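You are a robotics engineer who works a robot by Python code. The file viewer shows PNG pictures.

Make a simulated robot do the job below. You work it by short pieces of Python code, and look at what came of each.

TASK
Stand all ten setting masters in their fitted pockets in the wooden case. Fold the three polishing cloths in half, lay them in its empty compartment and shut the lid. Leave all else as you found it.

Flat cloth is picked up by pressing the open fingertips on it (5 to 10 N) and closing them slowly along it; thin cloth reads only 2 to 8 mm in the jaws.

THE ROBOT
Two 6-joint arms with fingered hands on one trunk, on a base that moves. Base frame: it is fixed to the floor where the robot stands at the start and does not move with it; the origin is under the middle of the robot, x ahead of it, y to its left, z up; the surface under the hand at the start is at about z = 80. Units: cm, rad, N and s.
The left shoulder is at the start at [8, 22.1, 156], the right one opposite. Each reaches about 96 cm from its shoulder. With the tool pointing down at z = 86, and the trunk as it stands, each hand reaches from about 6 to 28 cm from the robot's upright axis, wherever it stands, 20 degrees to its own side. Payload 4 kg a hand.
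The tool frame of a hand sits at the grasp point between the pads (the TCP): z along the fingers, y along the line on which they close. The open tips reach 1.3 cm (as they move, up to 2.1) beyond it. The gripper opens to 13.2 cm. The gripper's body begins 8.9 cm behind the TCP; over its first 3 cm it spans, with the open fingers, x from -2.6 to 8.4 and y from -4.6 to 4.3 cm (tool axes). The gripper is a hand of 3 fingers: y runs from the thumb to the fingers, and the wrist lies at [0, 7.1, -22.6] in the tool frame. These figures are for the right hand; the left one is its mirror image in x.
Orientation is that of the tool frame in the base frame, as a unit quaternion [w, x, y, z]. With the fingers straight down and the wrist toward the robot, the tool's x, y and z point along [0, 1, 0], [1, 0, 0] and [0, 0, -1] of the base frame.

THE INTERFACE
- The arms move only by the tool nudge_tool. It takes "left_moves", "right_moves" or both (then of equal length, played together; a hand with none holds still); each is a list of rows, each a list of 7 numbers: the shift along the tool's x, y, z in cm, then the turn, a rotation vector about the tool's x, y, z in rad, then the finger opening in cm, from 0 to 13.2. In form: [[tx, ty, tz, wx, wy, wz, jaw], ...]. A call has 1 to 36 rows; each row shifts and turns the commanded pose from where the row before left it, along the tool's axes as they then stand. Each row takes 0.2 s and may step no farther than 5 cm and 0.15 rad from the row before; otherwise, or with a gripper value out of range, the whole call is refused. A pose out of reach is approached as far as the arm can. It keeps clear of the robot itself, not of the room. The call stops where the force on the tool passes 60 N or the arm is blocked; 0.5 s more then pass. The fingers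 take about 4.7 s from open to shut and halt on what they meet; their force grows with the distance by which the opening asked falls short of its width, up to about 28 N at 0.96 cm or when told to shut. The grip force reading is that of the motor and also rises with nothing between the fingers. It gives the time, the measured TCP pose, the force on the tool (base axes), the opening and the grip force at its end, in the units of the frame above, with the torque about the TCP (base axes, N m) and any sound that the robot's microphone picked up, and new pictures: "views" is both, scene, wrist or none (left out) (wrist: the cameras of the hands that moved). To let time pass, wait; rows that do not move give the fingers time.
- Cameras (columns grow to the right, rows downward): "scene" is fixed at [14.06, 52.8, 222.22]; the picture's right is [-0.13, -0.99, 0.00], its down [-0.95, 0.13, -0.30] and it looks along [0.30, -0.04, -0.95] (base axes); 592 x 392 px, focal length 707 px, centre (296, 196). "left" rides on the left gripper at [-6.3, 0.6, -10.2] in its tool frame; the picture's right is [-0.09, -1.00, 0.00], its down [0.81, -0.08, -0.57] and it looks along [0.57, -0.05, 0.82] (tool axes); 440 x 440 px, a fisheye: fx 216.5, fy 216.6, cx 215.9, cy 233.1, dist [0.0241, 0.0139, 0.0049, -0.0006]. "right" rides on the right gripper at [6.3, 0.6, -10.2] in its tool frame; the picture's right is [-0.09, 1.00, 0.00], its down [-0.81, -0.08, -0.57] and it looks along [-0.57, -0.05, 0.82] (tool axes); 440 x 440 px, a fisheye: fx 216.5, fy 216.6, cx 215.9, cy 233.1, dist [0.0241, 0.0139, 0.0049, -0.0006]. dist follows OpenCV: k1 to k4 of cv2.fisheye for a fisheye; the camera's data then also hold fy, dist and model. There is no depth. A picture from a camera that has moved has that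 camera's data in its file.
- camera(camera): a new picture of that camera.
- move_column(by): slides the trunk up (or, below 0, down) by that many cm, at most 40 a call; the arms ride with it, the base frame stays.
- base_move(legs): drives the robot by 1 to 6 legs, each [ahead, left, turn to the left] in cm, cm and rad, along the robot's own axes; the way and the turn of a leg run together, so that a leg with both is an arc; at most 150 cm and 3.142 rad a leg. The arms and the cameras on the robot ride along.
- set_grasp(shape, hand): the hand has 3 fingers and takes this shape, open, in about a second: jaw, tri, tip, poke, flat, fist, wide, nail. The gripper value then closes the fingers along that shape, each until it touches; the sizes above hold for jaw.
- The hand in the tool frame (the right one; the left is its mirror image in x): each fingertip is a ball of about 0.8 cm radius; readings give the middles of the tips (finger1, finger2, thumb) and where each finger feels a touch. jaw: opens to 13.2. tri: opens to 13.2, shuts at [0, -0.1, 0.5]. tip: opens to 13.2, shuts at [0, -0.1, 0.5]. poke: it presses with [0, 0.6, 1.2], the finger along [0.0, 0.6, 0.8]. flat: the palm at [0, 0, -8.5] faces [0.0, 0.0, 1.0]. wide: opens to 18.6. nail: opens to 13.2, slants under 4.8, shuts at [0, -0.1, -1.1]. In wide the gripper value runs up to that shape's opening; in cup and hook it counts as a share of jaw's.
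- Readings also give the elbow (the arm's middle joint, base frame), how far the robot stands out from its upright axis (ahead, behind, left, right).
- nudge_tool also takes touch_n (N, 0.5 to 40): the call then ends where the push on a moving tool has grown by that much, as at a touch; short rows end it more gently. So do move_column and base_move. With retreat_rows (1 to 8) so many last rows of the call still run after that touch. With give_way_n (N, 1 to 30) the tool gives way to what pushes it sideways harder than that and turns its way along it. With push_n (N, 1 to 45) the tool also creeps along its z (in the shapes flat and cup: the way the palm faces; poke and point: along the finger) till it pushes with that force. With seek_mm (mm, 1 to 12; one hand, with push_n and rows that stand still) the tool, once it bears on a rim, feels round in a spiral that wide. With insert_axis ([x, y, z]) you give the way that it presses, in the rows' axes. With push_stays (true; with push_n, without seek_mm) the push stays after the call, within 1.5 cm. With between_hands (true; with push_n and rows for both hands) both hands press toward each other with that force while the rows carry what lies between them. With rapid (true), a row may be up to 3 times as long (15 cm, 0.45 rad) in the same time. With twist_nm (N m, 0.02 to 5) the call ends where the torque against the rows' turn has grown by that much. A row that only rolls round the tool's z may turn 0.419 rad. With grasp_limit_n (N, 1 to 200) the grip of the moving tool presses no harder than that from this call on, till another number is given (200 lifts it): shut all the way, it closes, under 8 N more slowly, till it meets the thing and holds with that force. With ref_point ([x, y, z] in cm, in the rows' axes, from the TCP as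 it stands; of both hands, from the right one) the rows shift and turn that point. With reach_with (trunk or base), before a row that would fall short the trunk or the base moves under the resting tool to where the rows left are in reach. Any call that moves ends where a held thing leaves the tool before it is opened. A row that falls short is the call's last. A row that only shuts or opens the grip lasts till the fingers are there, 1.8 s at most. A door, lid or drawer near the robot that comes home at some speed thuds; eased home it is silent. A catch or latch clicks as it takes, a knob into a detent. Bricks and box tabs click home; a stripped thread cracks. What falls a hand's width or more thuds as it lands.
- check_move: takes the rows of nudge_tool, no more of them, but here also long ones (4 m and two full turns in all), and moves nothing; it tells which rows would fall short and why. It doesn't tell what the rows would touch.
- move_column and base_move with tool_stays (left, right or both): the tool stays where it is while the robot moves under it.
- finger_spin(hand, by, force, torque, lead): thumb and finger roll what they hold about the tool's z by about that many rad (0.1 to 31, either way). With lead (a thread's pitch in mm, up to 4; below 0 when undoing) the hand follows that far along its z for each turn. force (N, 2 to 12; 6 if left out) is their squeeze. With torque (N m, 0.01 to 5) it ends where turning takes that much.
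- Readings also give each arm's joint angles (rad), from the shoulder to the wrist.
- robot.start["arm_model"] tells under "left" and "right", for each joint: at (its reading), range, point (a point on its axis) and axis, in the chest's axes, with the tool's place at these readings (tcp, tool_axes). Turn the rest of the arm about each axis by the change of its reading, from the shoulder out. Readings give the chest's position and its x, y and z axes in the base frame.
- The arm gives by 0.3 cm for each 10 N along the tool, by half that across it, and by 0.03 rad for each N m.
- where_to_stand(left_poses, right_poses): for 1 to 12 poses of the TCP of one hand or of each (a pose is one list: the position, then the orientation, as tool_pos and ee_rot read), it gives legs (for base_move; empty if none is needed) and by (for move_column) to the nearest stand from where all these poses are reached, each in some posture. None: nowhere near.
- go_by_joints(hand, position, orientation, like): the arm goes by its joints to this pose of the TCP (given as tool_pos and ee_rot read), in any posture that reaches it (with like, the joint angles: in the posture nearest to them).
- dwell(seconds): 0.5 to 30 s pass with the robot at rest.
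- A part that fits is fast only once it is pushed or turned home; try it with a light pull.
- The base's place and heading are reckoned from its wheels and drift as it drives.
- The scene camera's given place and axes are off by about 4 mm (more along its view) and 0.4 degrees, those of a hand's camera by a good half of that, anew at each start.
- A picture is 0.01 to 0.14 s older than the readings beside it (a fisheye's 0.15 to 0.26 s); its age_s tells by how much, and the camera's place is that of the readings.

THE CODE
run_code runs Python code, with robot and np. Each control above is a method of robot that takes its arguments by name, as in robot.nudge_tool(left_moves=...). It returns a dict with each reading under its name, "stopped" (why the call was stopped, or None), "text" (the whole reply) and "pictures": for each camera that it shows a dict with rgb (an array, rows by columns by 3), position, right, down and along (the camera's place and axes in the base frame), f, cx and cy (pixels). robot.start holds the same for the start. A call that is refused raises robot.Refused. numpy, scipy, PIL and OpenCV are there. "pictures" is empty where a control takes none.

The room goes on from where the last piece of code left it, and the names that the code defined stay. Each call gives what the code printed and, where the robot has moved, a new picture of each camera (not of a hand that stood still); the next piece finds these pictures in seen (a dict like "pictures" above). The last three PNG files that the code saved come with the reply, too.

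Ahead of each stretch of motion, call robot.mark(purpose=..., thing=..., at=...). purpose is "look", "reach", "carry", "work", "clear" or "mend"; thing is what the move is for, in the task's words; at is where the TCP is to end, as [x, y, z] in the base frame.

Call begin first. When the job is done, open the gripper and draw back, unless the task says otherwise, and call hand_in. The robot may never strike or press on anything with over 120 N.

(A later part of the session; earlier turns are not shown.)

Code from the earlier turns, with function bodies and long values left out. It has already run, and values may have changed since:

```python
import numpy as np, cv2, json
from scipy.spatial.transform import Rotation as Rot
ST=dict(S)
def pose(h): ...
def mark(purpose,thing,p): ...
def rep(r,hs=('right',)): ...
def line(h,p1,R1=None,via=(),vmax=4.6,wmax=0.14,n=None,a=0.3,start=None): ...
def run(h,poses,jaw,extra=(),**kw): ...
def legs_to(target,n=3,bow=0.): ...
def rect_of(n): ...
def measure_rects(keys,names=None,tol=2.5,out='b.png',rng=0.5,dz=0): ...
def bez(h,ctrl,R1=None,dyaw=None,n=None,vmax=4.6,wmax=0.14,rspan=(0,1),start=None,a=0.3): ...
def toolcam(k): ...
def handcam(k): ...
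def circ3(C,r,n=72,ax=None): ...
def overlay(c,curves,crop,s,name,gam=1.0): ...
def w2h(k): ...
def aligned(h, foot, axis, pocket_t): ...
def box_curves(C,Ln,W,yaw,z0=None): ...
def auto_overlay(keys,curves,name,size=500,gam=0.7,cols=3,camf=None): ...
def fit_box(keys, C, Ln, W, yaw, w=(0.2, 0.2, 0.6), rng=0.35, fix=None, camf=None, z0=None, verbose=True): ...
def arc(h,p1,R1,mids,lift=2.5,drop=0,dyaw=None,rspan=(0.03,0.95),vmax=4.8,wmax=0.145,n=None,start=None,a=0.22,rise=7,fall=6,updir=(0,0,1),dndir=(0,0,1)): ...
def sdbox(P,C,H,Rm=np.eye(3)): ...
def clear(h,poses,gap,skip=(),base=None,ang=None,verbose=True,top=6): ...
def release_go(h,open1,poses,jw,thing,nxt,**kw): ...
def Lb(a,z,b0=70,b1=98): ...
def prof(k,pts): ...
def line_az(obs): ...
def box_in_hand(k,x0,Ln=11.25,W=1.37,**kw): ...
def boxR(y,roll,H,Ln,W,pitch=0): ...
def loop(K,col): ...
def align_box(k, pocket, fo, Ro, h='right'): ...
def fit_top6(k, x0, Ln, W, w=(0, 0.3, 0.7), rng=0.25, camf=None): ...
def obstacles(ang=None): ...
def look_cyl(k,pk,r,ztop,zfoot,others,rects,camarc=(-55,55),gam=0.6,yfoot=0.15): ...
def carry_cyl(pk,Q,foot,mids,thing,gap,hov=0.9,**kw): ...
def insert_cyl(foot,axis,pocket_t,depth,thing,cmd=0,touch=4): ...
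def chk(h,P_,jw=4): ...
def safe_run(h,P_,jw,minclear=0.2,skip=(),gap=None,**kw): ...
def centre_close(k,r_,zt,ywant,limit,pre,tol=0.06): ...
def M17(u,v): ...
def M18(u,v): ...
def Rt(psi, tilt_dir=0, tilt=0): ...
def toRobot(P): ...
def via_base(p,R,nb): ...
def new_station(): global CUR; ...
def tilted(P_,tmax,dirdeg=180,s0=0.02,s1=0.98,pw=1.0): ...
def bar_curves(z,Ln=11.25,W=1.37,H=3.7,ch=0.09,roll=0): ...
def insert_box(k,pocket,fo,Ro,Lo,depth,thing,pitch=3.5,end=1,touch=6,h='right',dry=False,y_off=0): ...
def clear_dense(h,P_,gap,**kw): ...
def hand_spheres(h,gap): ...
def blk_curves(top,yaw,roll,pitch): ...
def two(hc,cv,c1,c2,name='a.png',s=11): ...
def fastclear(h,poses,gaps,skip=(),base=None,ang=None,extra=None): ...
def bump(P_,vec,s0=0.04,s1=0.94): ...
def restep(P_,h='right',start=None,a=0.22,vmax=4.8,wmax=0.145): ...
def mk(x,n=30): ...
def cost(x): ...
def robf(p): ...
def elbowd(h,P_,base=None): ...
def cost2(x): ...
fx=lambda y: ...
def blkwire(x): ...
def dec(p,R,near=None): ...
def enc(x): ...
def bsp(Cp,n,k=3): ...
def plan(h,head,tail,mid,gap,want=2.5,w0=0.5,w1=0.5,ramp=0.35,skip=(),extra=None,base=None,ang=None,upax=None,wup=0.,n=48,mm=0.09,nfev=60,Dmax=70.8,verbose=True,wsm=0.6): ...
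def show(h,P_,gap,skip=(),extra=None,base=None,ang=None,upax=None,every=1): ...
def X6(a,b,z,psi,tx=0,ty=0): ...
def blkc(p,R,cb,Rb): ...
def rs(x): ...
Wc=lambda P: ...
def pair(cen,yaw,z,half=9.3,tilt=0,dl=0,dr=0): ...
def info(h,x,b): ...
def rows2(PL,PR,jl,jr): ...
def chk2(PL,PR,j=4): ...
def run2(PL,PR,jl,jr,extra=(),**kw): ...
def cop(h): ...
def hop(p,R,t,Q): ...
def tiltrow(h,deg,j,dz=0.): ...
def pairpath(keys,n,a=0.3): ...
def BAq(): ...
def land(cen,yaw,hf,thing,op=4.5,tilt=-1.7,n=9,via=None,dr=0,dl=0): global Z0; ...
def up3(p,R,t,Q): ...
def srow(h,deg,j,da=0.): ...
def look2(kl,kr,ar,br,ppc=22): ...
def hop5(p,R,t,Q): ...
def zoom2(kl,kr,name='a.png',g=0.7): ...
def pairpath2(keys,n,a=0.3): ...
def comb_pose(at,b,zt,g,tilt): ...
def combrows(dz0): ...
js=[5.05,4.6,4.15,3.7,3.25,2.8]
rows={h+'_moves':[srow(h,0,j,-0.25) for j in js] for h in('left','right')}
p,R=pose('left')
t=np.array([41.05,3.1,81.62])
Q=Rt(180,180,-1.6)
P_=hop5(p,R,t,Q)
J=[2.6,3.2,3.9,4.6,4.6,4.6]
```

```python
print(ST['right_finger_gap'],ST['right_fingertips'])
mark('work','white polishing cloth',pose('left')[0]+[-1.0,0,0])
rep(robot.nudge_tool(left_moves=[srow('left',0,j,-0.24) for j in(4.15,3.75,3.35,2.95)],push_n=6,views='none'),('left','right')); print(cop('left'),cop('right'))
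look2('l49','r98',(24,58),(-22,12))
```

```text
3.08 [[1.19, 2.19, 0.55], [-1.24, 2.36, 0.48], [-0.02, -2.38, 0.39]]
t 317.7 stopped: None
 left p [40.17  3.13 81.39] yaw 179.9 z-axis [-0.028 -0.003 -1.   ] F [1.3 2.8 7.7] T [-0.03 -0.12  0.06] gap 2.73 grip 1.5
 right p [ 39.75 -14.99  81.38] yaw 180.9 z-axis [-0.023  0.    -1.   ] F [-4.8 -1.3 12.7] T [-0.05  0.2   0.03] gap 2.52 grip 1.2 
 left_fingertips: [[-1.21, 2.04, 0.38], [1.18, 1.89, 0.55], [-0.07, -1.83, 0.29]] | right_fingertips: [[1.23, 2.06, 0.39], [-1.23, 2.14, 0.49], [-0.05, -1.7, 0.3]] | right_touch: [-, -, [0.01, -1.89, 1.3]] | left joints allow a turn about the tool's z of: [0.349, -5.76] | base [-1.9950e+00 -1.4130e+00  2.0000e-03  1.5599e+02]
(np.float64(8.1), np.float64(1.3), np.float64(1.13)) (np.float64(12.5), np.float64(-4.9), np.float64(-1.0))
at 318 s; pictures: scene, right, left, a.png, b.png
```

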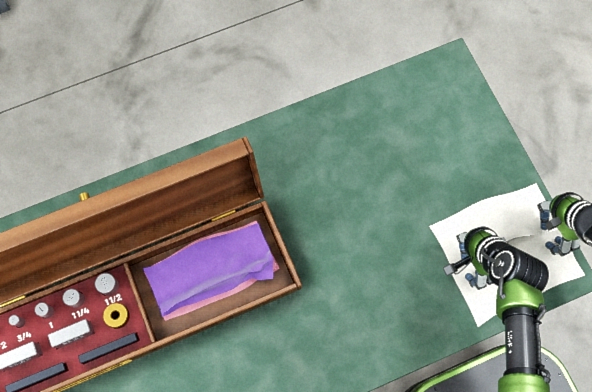

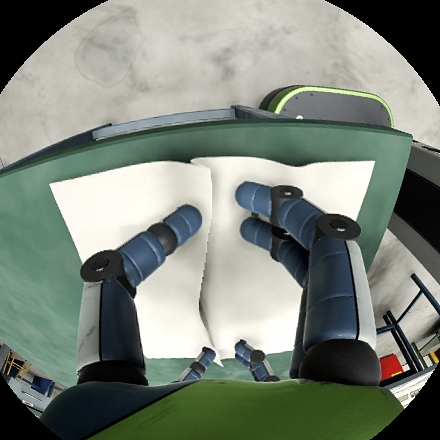

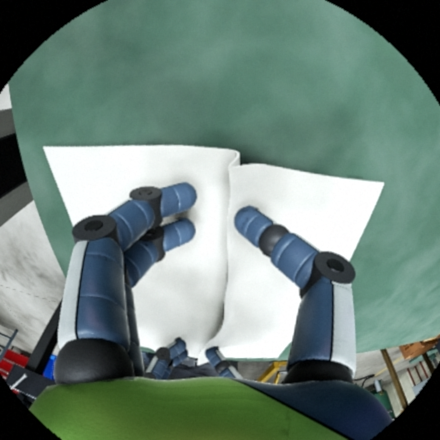

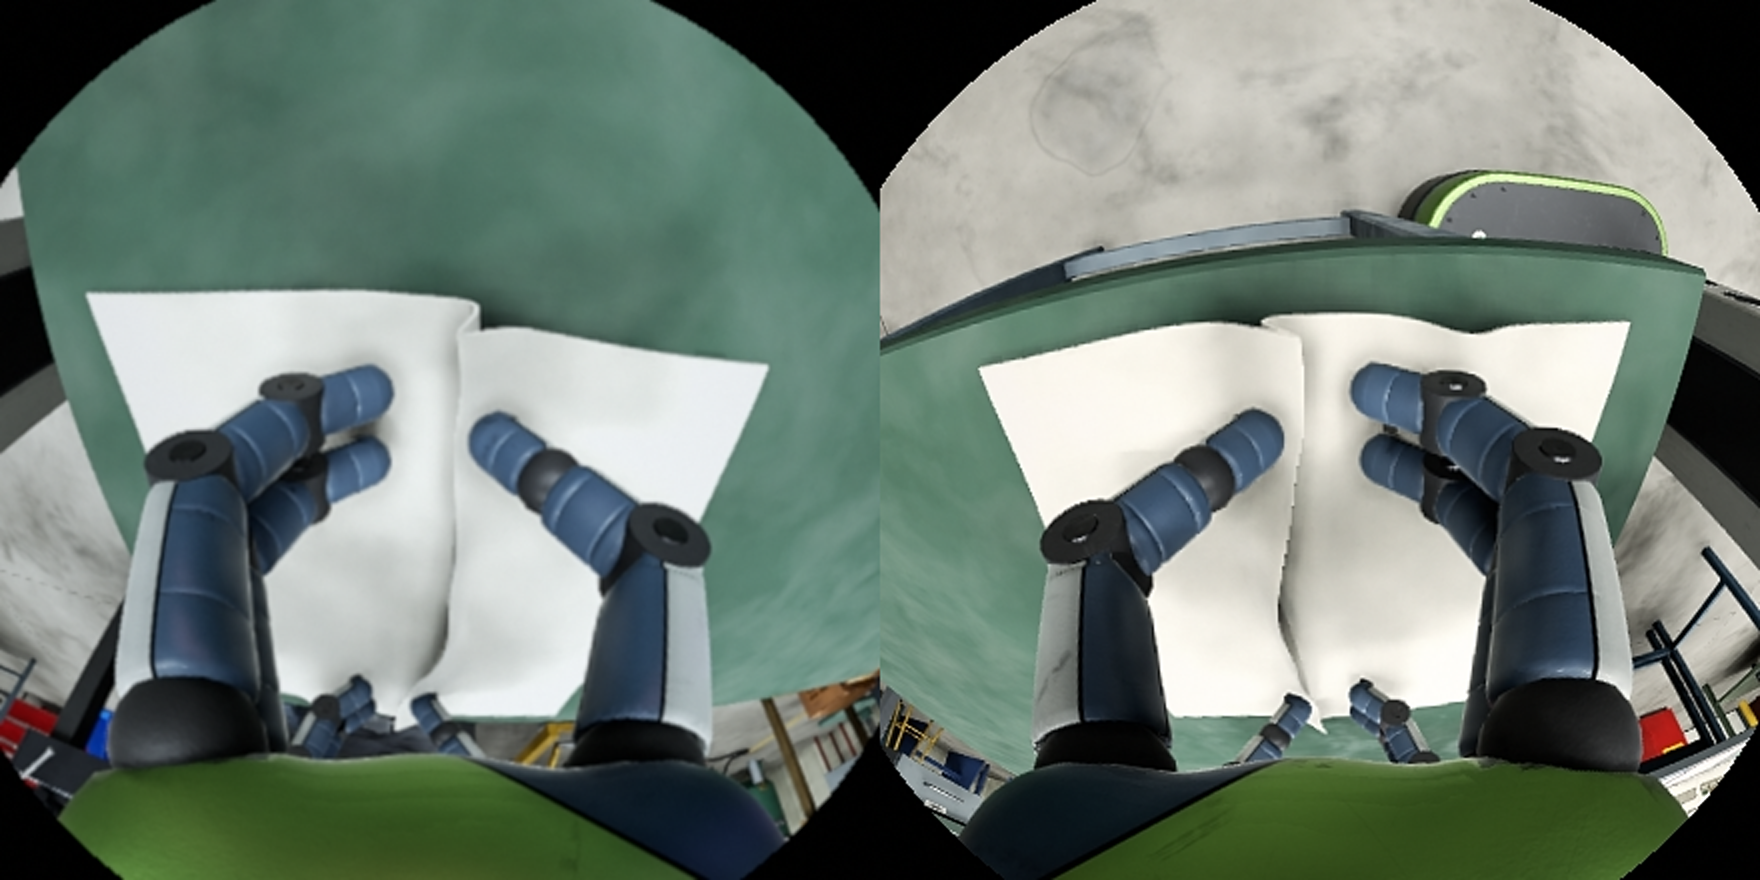

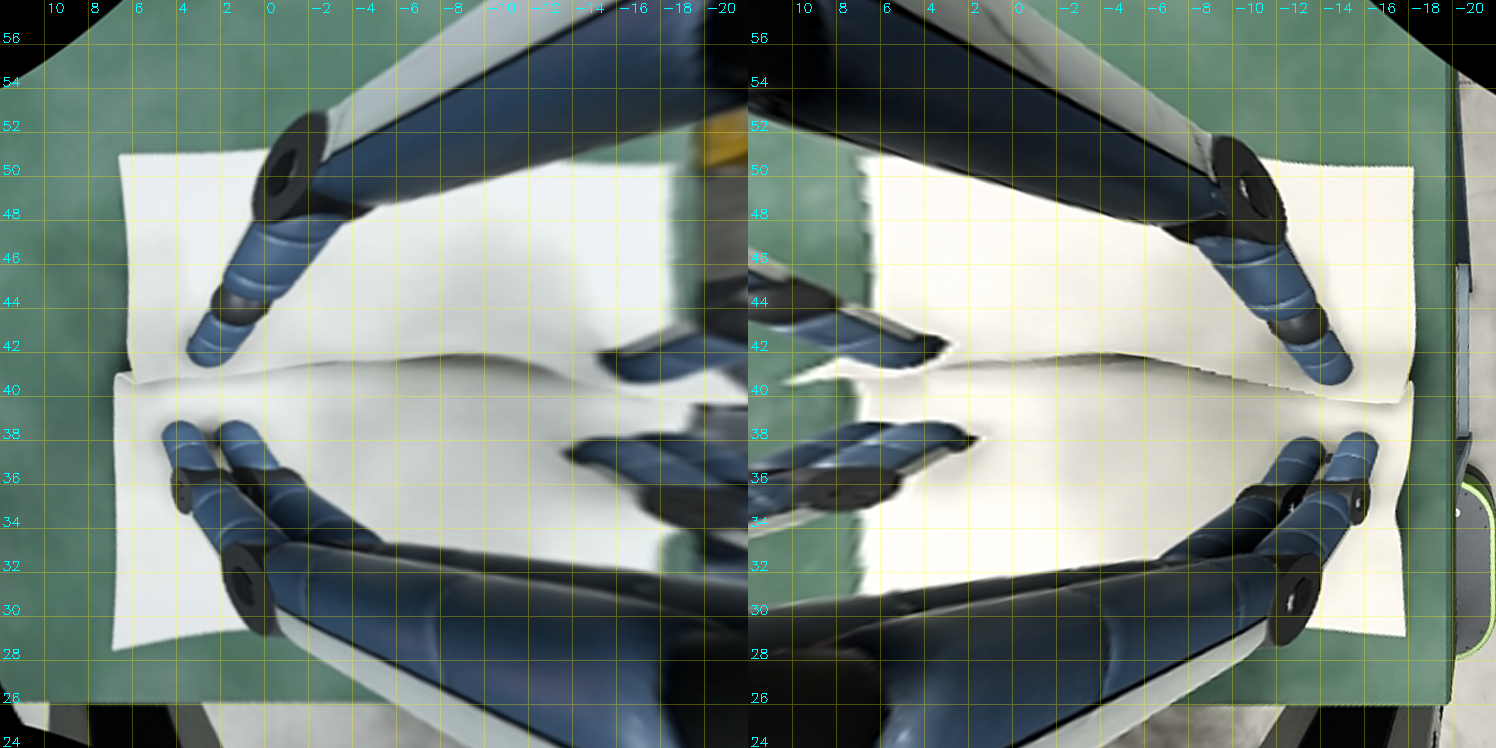

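```python
mark('work','white polishing cloth',pose('right')[0]+[-1.2,0,0])
js=[2.15,1.7,1.25,0.8,0.4,0,0]; das=[-0.27,-0.25,-0.25,-0.25,-0.2,-0.1,0]; tl=[0,0,0,-0.3,-0.4,-0.3,0]
rows={h+'_moves':[srow(h,t_*k,j,d) for j,d,t_ in zip(js,das,tl)] for h,k in(('left',1.2),('right',0.9))}
rep(robot.nudge_tool(**rows,push_n=6,grasp_limit_n=18,views='none'),('left','right')); print(cop('left'),cop('right'))
look2('l50','r99',(24,58),(-22,12)); zoom2('l50','r99','c.png',g=2.0)
```

```text
t 319.7 stopped: None
 left p [39.06  3.04 81.26] yaw 179.6 z-axis [-0.002 -0.007 -1.   ] F [5.8 0.7 6.9] T [-0.06 -0.06 -0.01] gap 0.85 grip 18.3
 right p [ 38.79 -14.94  81.27] yaw 180.9 z-axis [-0.003 -0.002 -1.   ] F [3.5 1.  6.9] T [-0.02 -0.    0.01] gap 1.0 grip 18.2 
 left_fingertips: [[-1.15, 0.59, 0.18], [1.21, 0.63, 0.24], [0.03, -0.55, 0.02]] | right_fingertips: [[1.17, 0.71, 0.32], [-1.27, 0.83, 0.3], [0.02, -0.65, 0.03]] | left joints allow a turn about the tool's z of: [0.349, -5.76] | right joints allow a turn about the tool's z of: [5.934, -0.175] | base [-1.9850e+00 -1.4150e+00  2.0000e-03  1.5598e+02]
(np.float64(7.3), np.float64(5.9), np.float64(-0.33)) (np.float64(6.7), np.float64(3.5), np.float64(-0.37))
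at 320 s; pictures: scene, right, left, a.png, b.png, c.png
```

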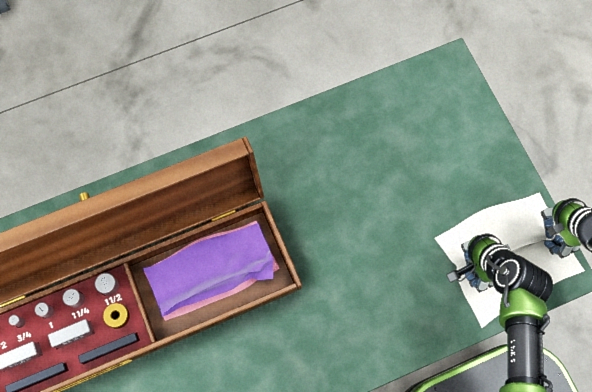

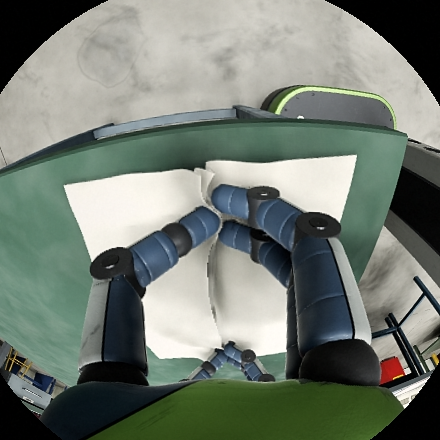

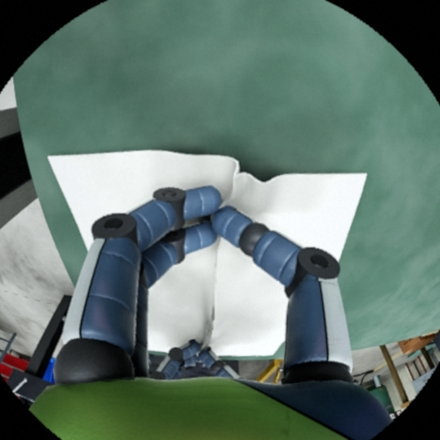

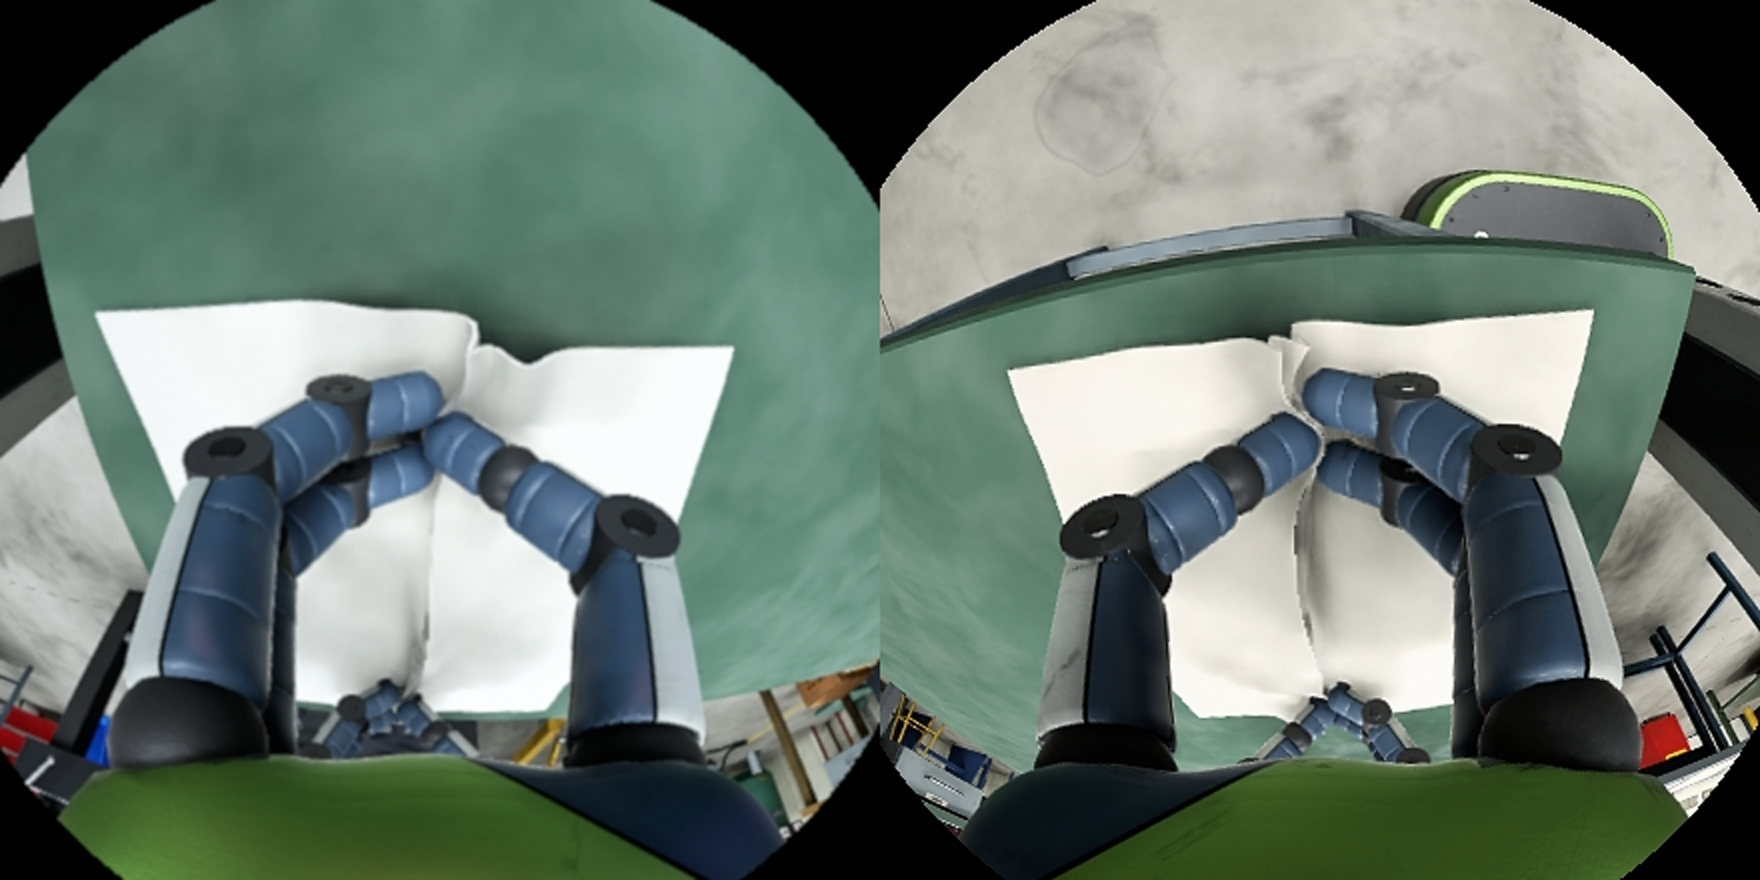

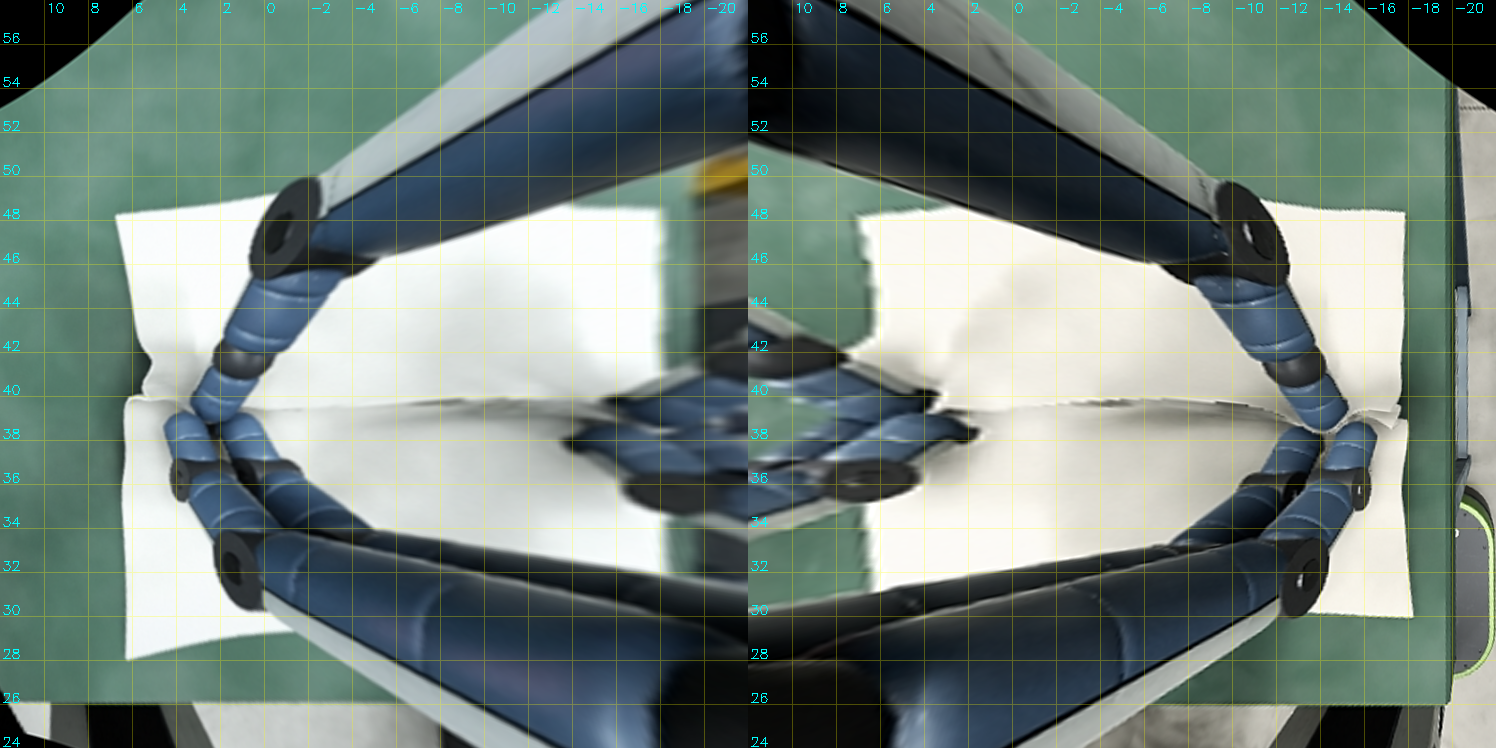

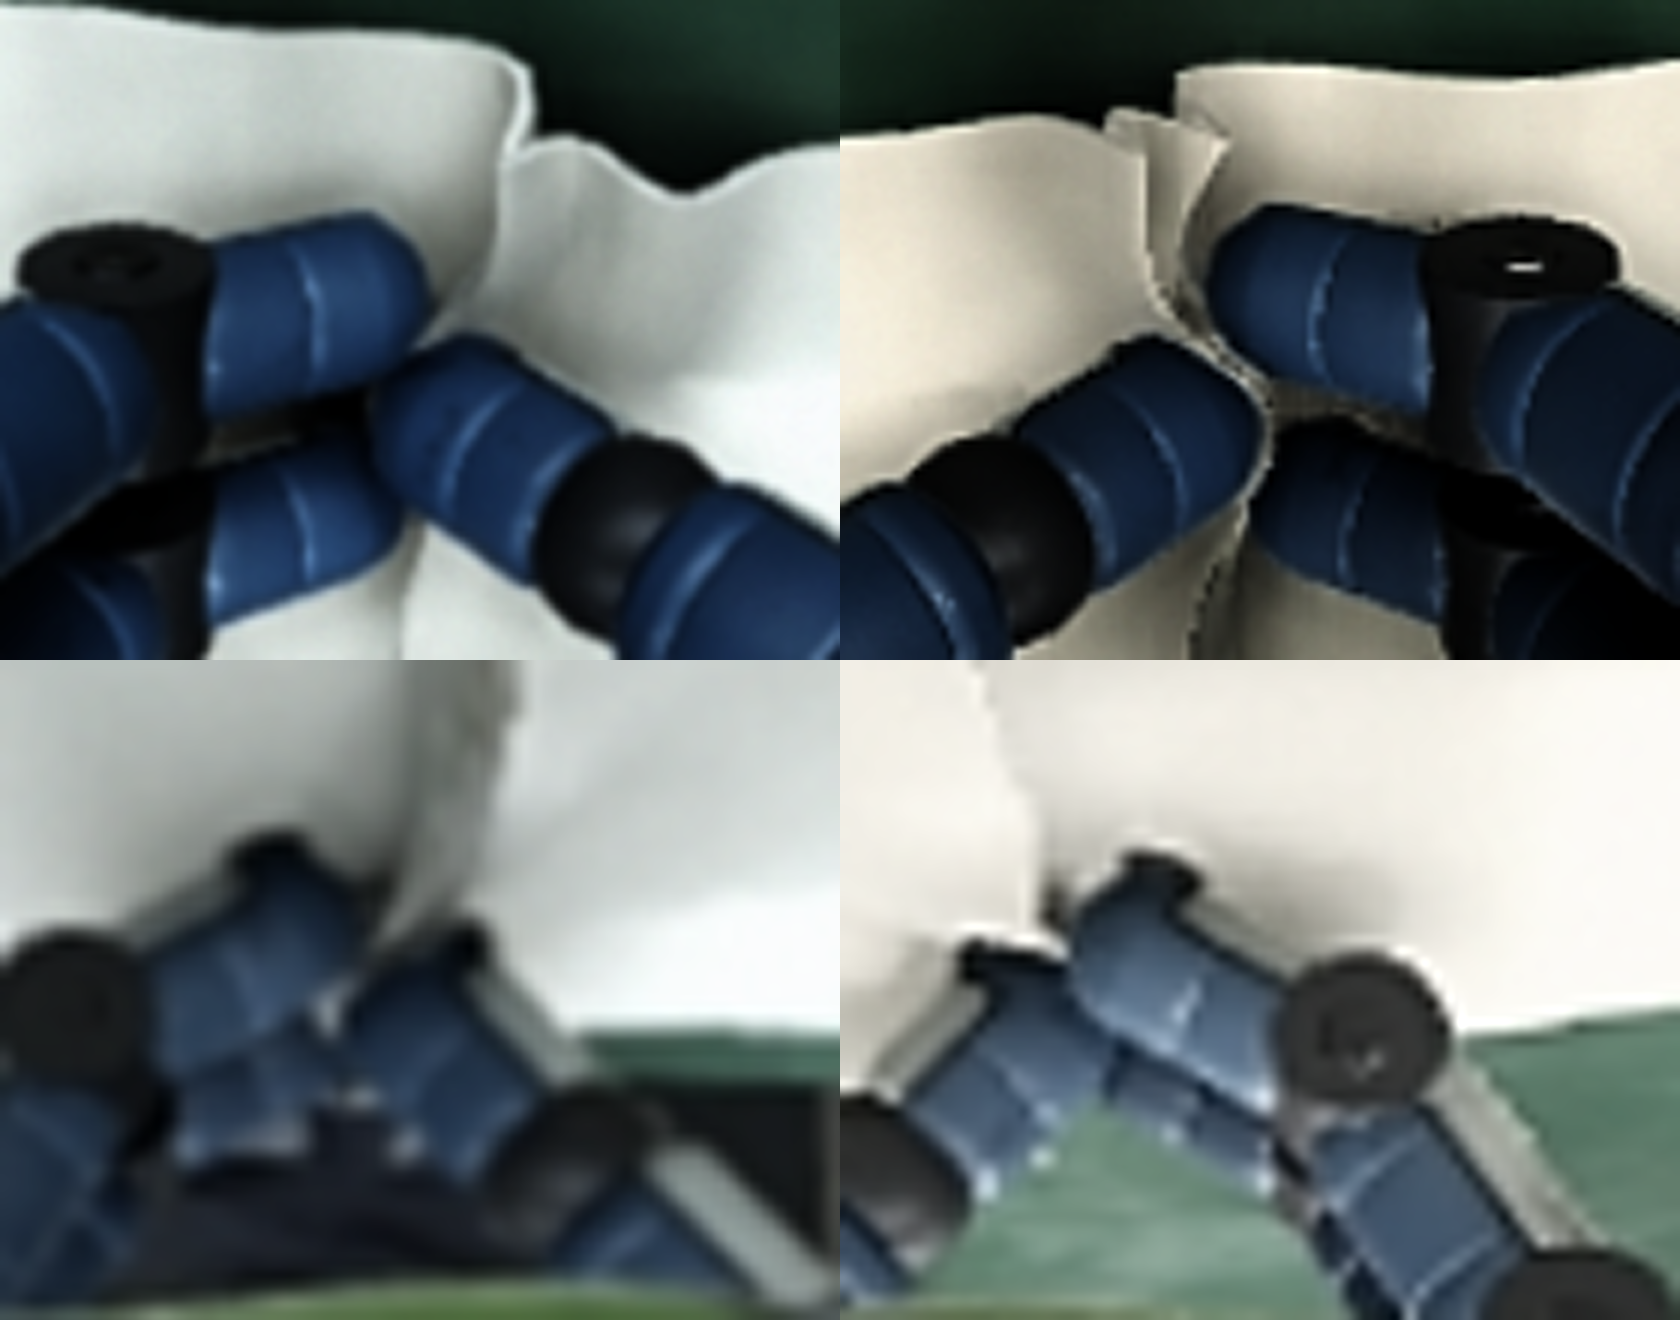

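```python
mark('work','white polishing cloth',pose('left')[0]+[0,0,1.6])
rep(robot.nudge_tool(left_moves=[[0,0,-0.8,0,0,0,0],[0,0,-0.9,0,0,0,0]],views='none'),('left','right'))
look2('l51','r100',(24,58),(-22,12)); zoom2('l51','r100','c.png',g=2.0)
```

```text
t 320.6 stopped: None
 left p [38.66  3.2  82.57] yaw 179.7 z-axis [-0.012 -0.004 -1.   ] F [-0.1  0.4 -1.5] T [-0.09 -0.05  0.  ] gap 0.57 grip 18.3
 right p [ 38.76 -14.95  81.27] yaw 180.9 z-axis [-0.003  0.    -1.   ] F [4.1 1.  6.5] T [-0.03  0.02  0.02] gap 1.0 grip 18.7 
 left_fingertips: [[-1.22, 0.57, 0.29], [1.13, 0.34, 0.18], [0.06, -0.31, -0.08]] | right_fingertips: [[1.17, 0.71, 0.32], [-1.27, 0.83, 0.3], [0.02, -0.65, 0.03]] | left joints allow a turn about the tool's z of: [0.349, -5.585] | base [-2.0040e+00 -1.4100e+00  2.0000e-03  1.5597e+02]
at 321 s; pictures: scene, left, a.png, b.png, c.png
```

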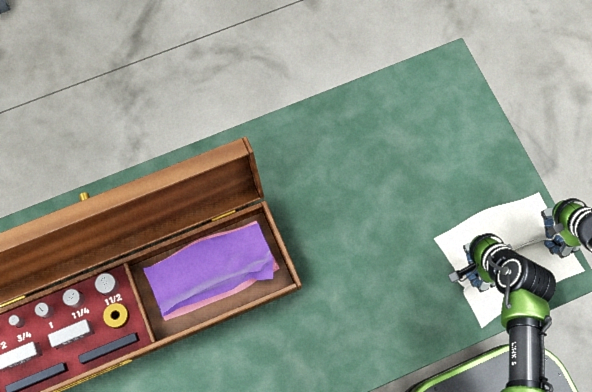

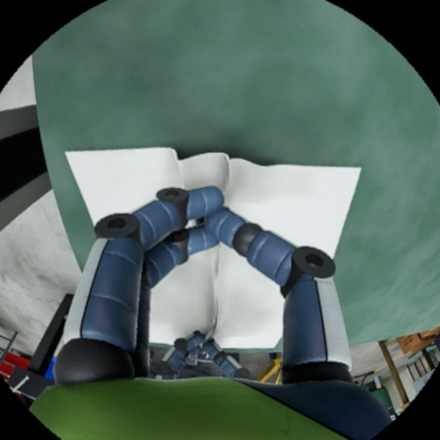

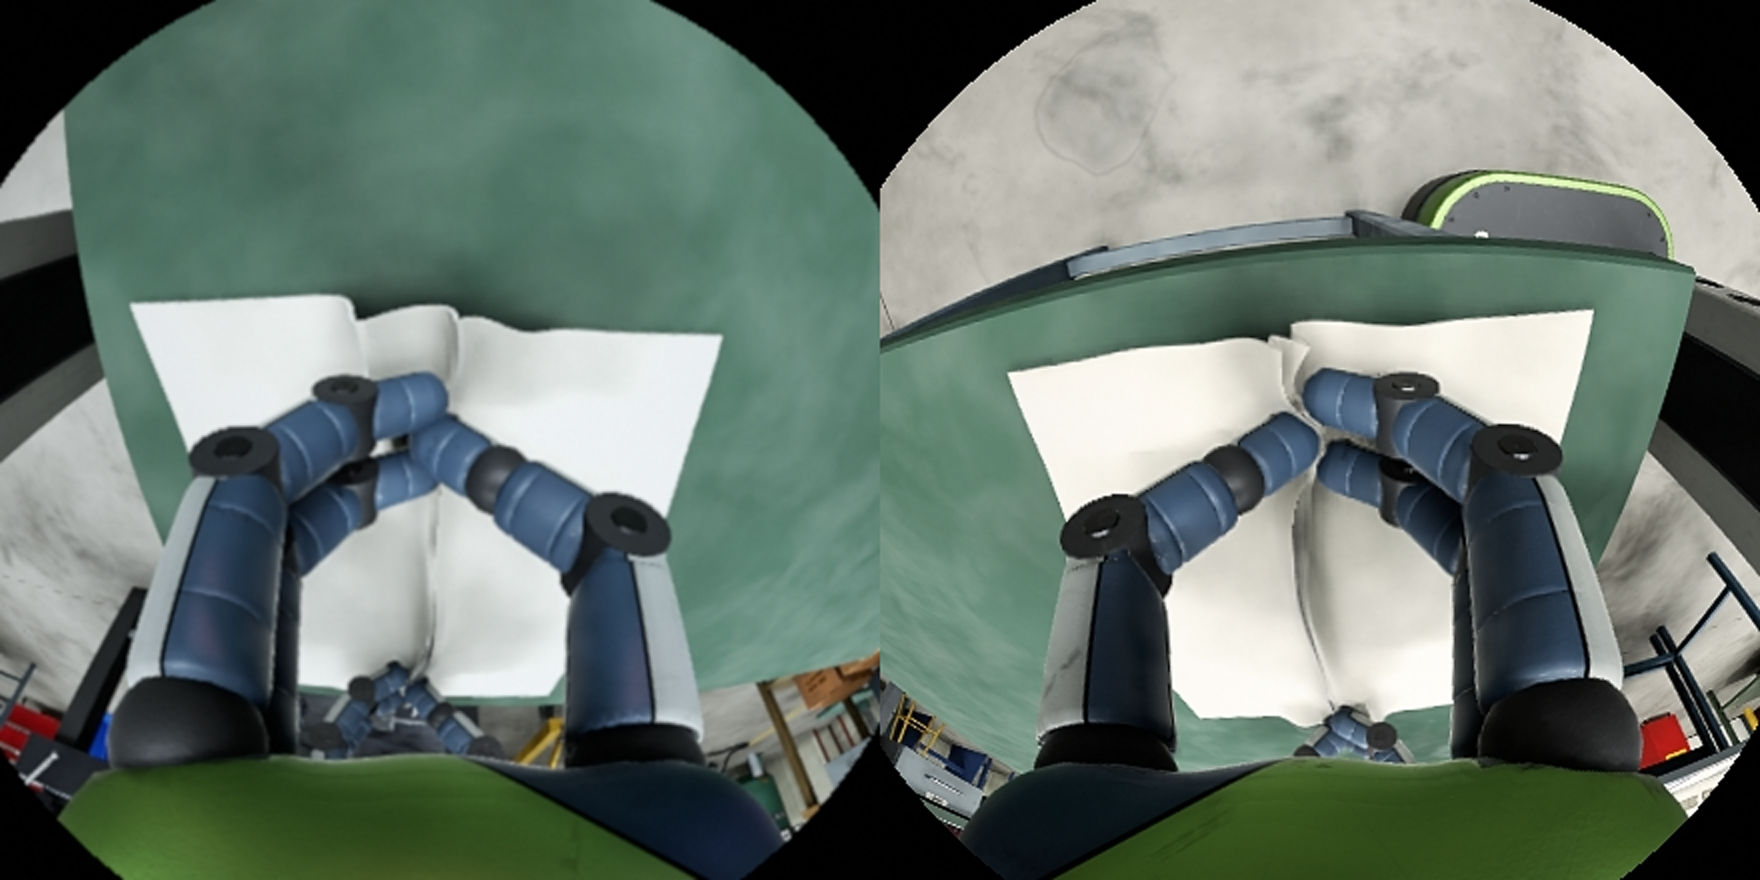

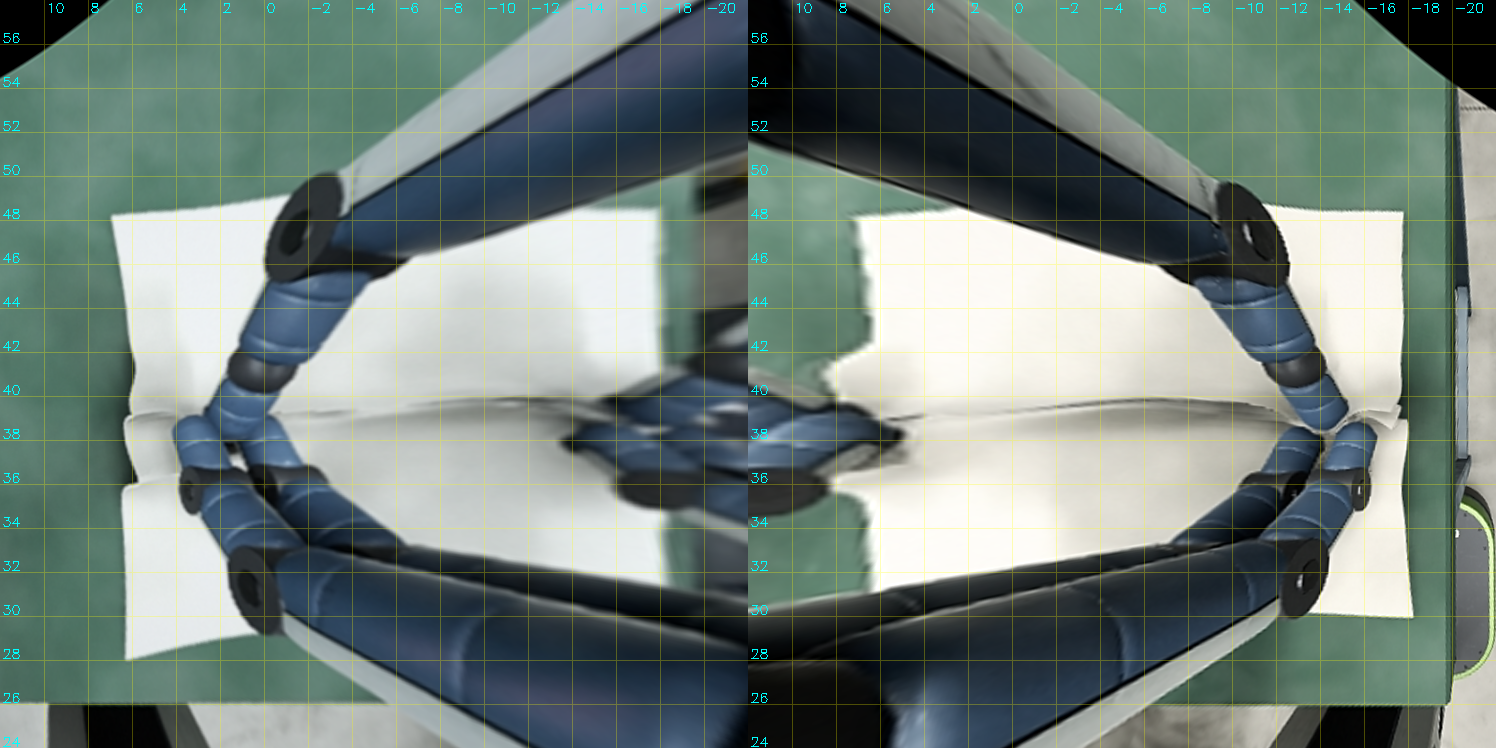

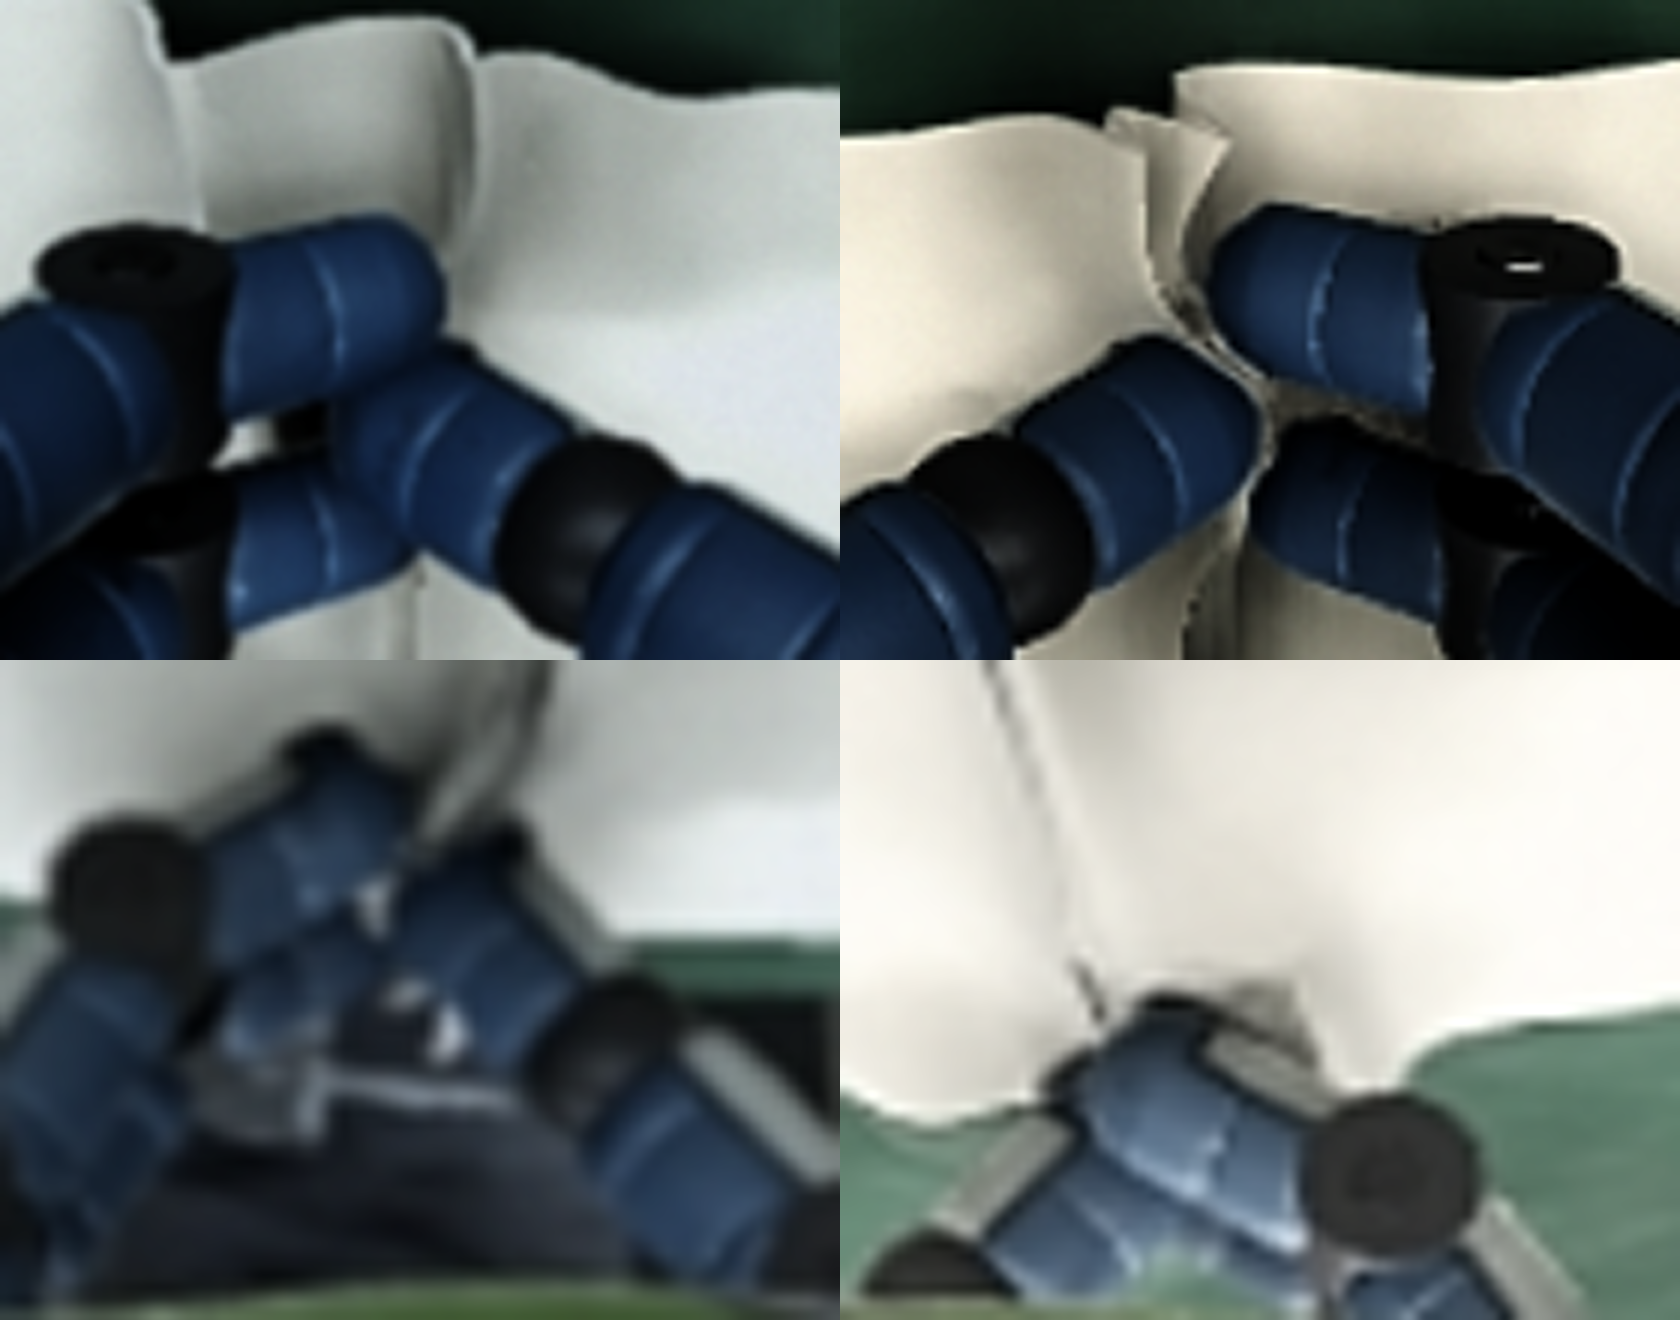

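```python
p,R=pose('left'); Q=Rt(180,180,-0.8); t=np.array([38.8,2.9,83.4])
P_=line('left',t,Q,n=5); mark('mend','white polishing cloth',t); run('left',P_,[0.7,1.4,2.1,2.8,3.4])
look2('l52','r101',(24,58),(-22,12)); zoom2('l52','r101','c.png',g=2.5)
```

```text
t 322.3 stopped: None
 left p [38.88  2.87 83.39] yaw 180.2 z-axis [-0.015 -0.004 -1.   ] F [ 0.   0.9 -1.3] T [-0.16 -0.01  0.  ] gap 3.42 grip 0.0 
 left_fingertips: [[-1.27, 2.47, 0.5], [1.16, 2.47, 0.54], [0.06, -2.59, 0.36]] | left joints allow a turn about the tool's z of: [0.349, -5.585] | base [-1.9850e+00 -1.4150e+00  2.0000e-03  1.5597e+02]
at 322 s; pictures: scene, left, a.png, b.png, c.png
```

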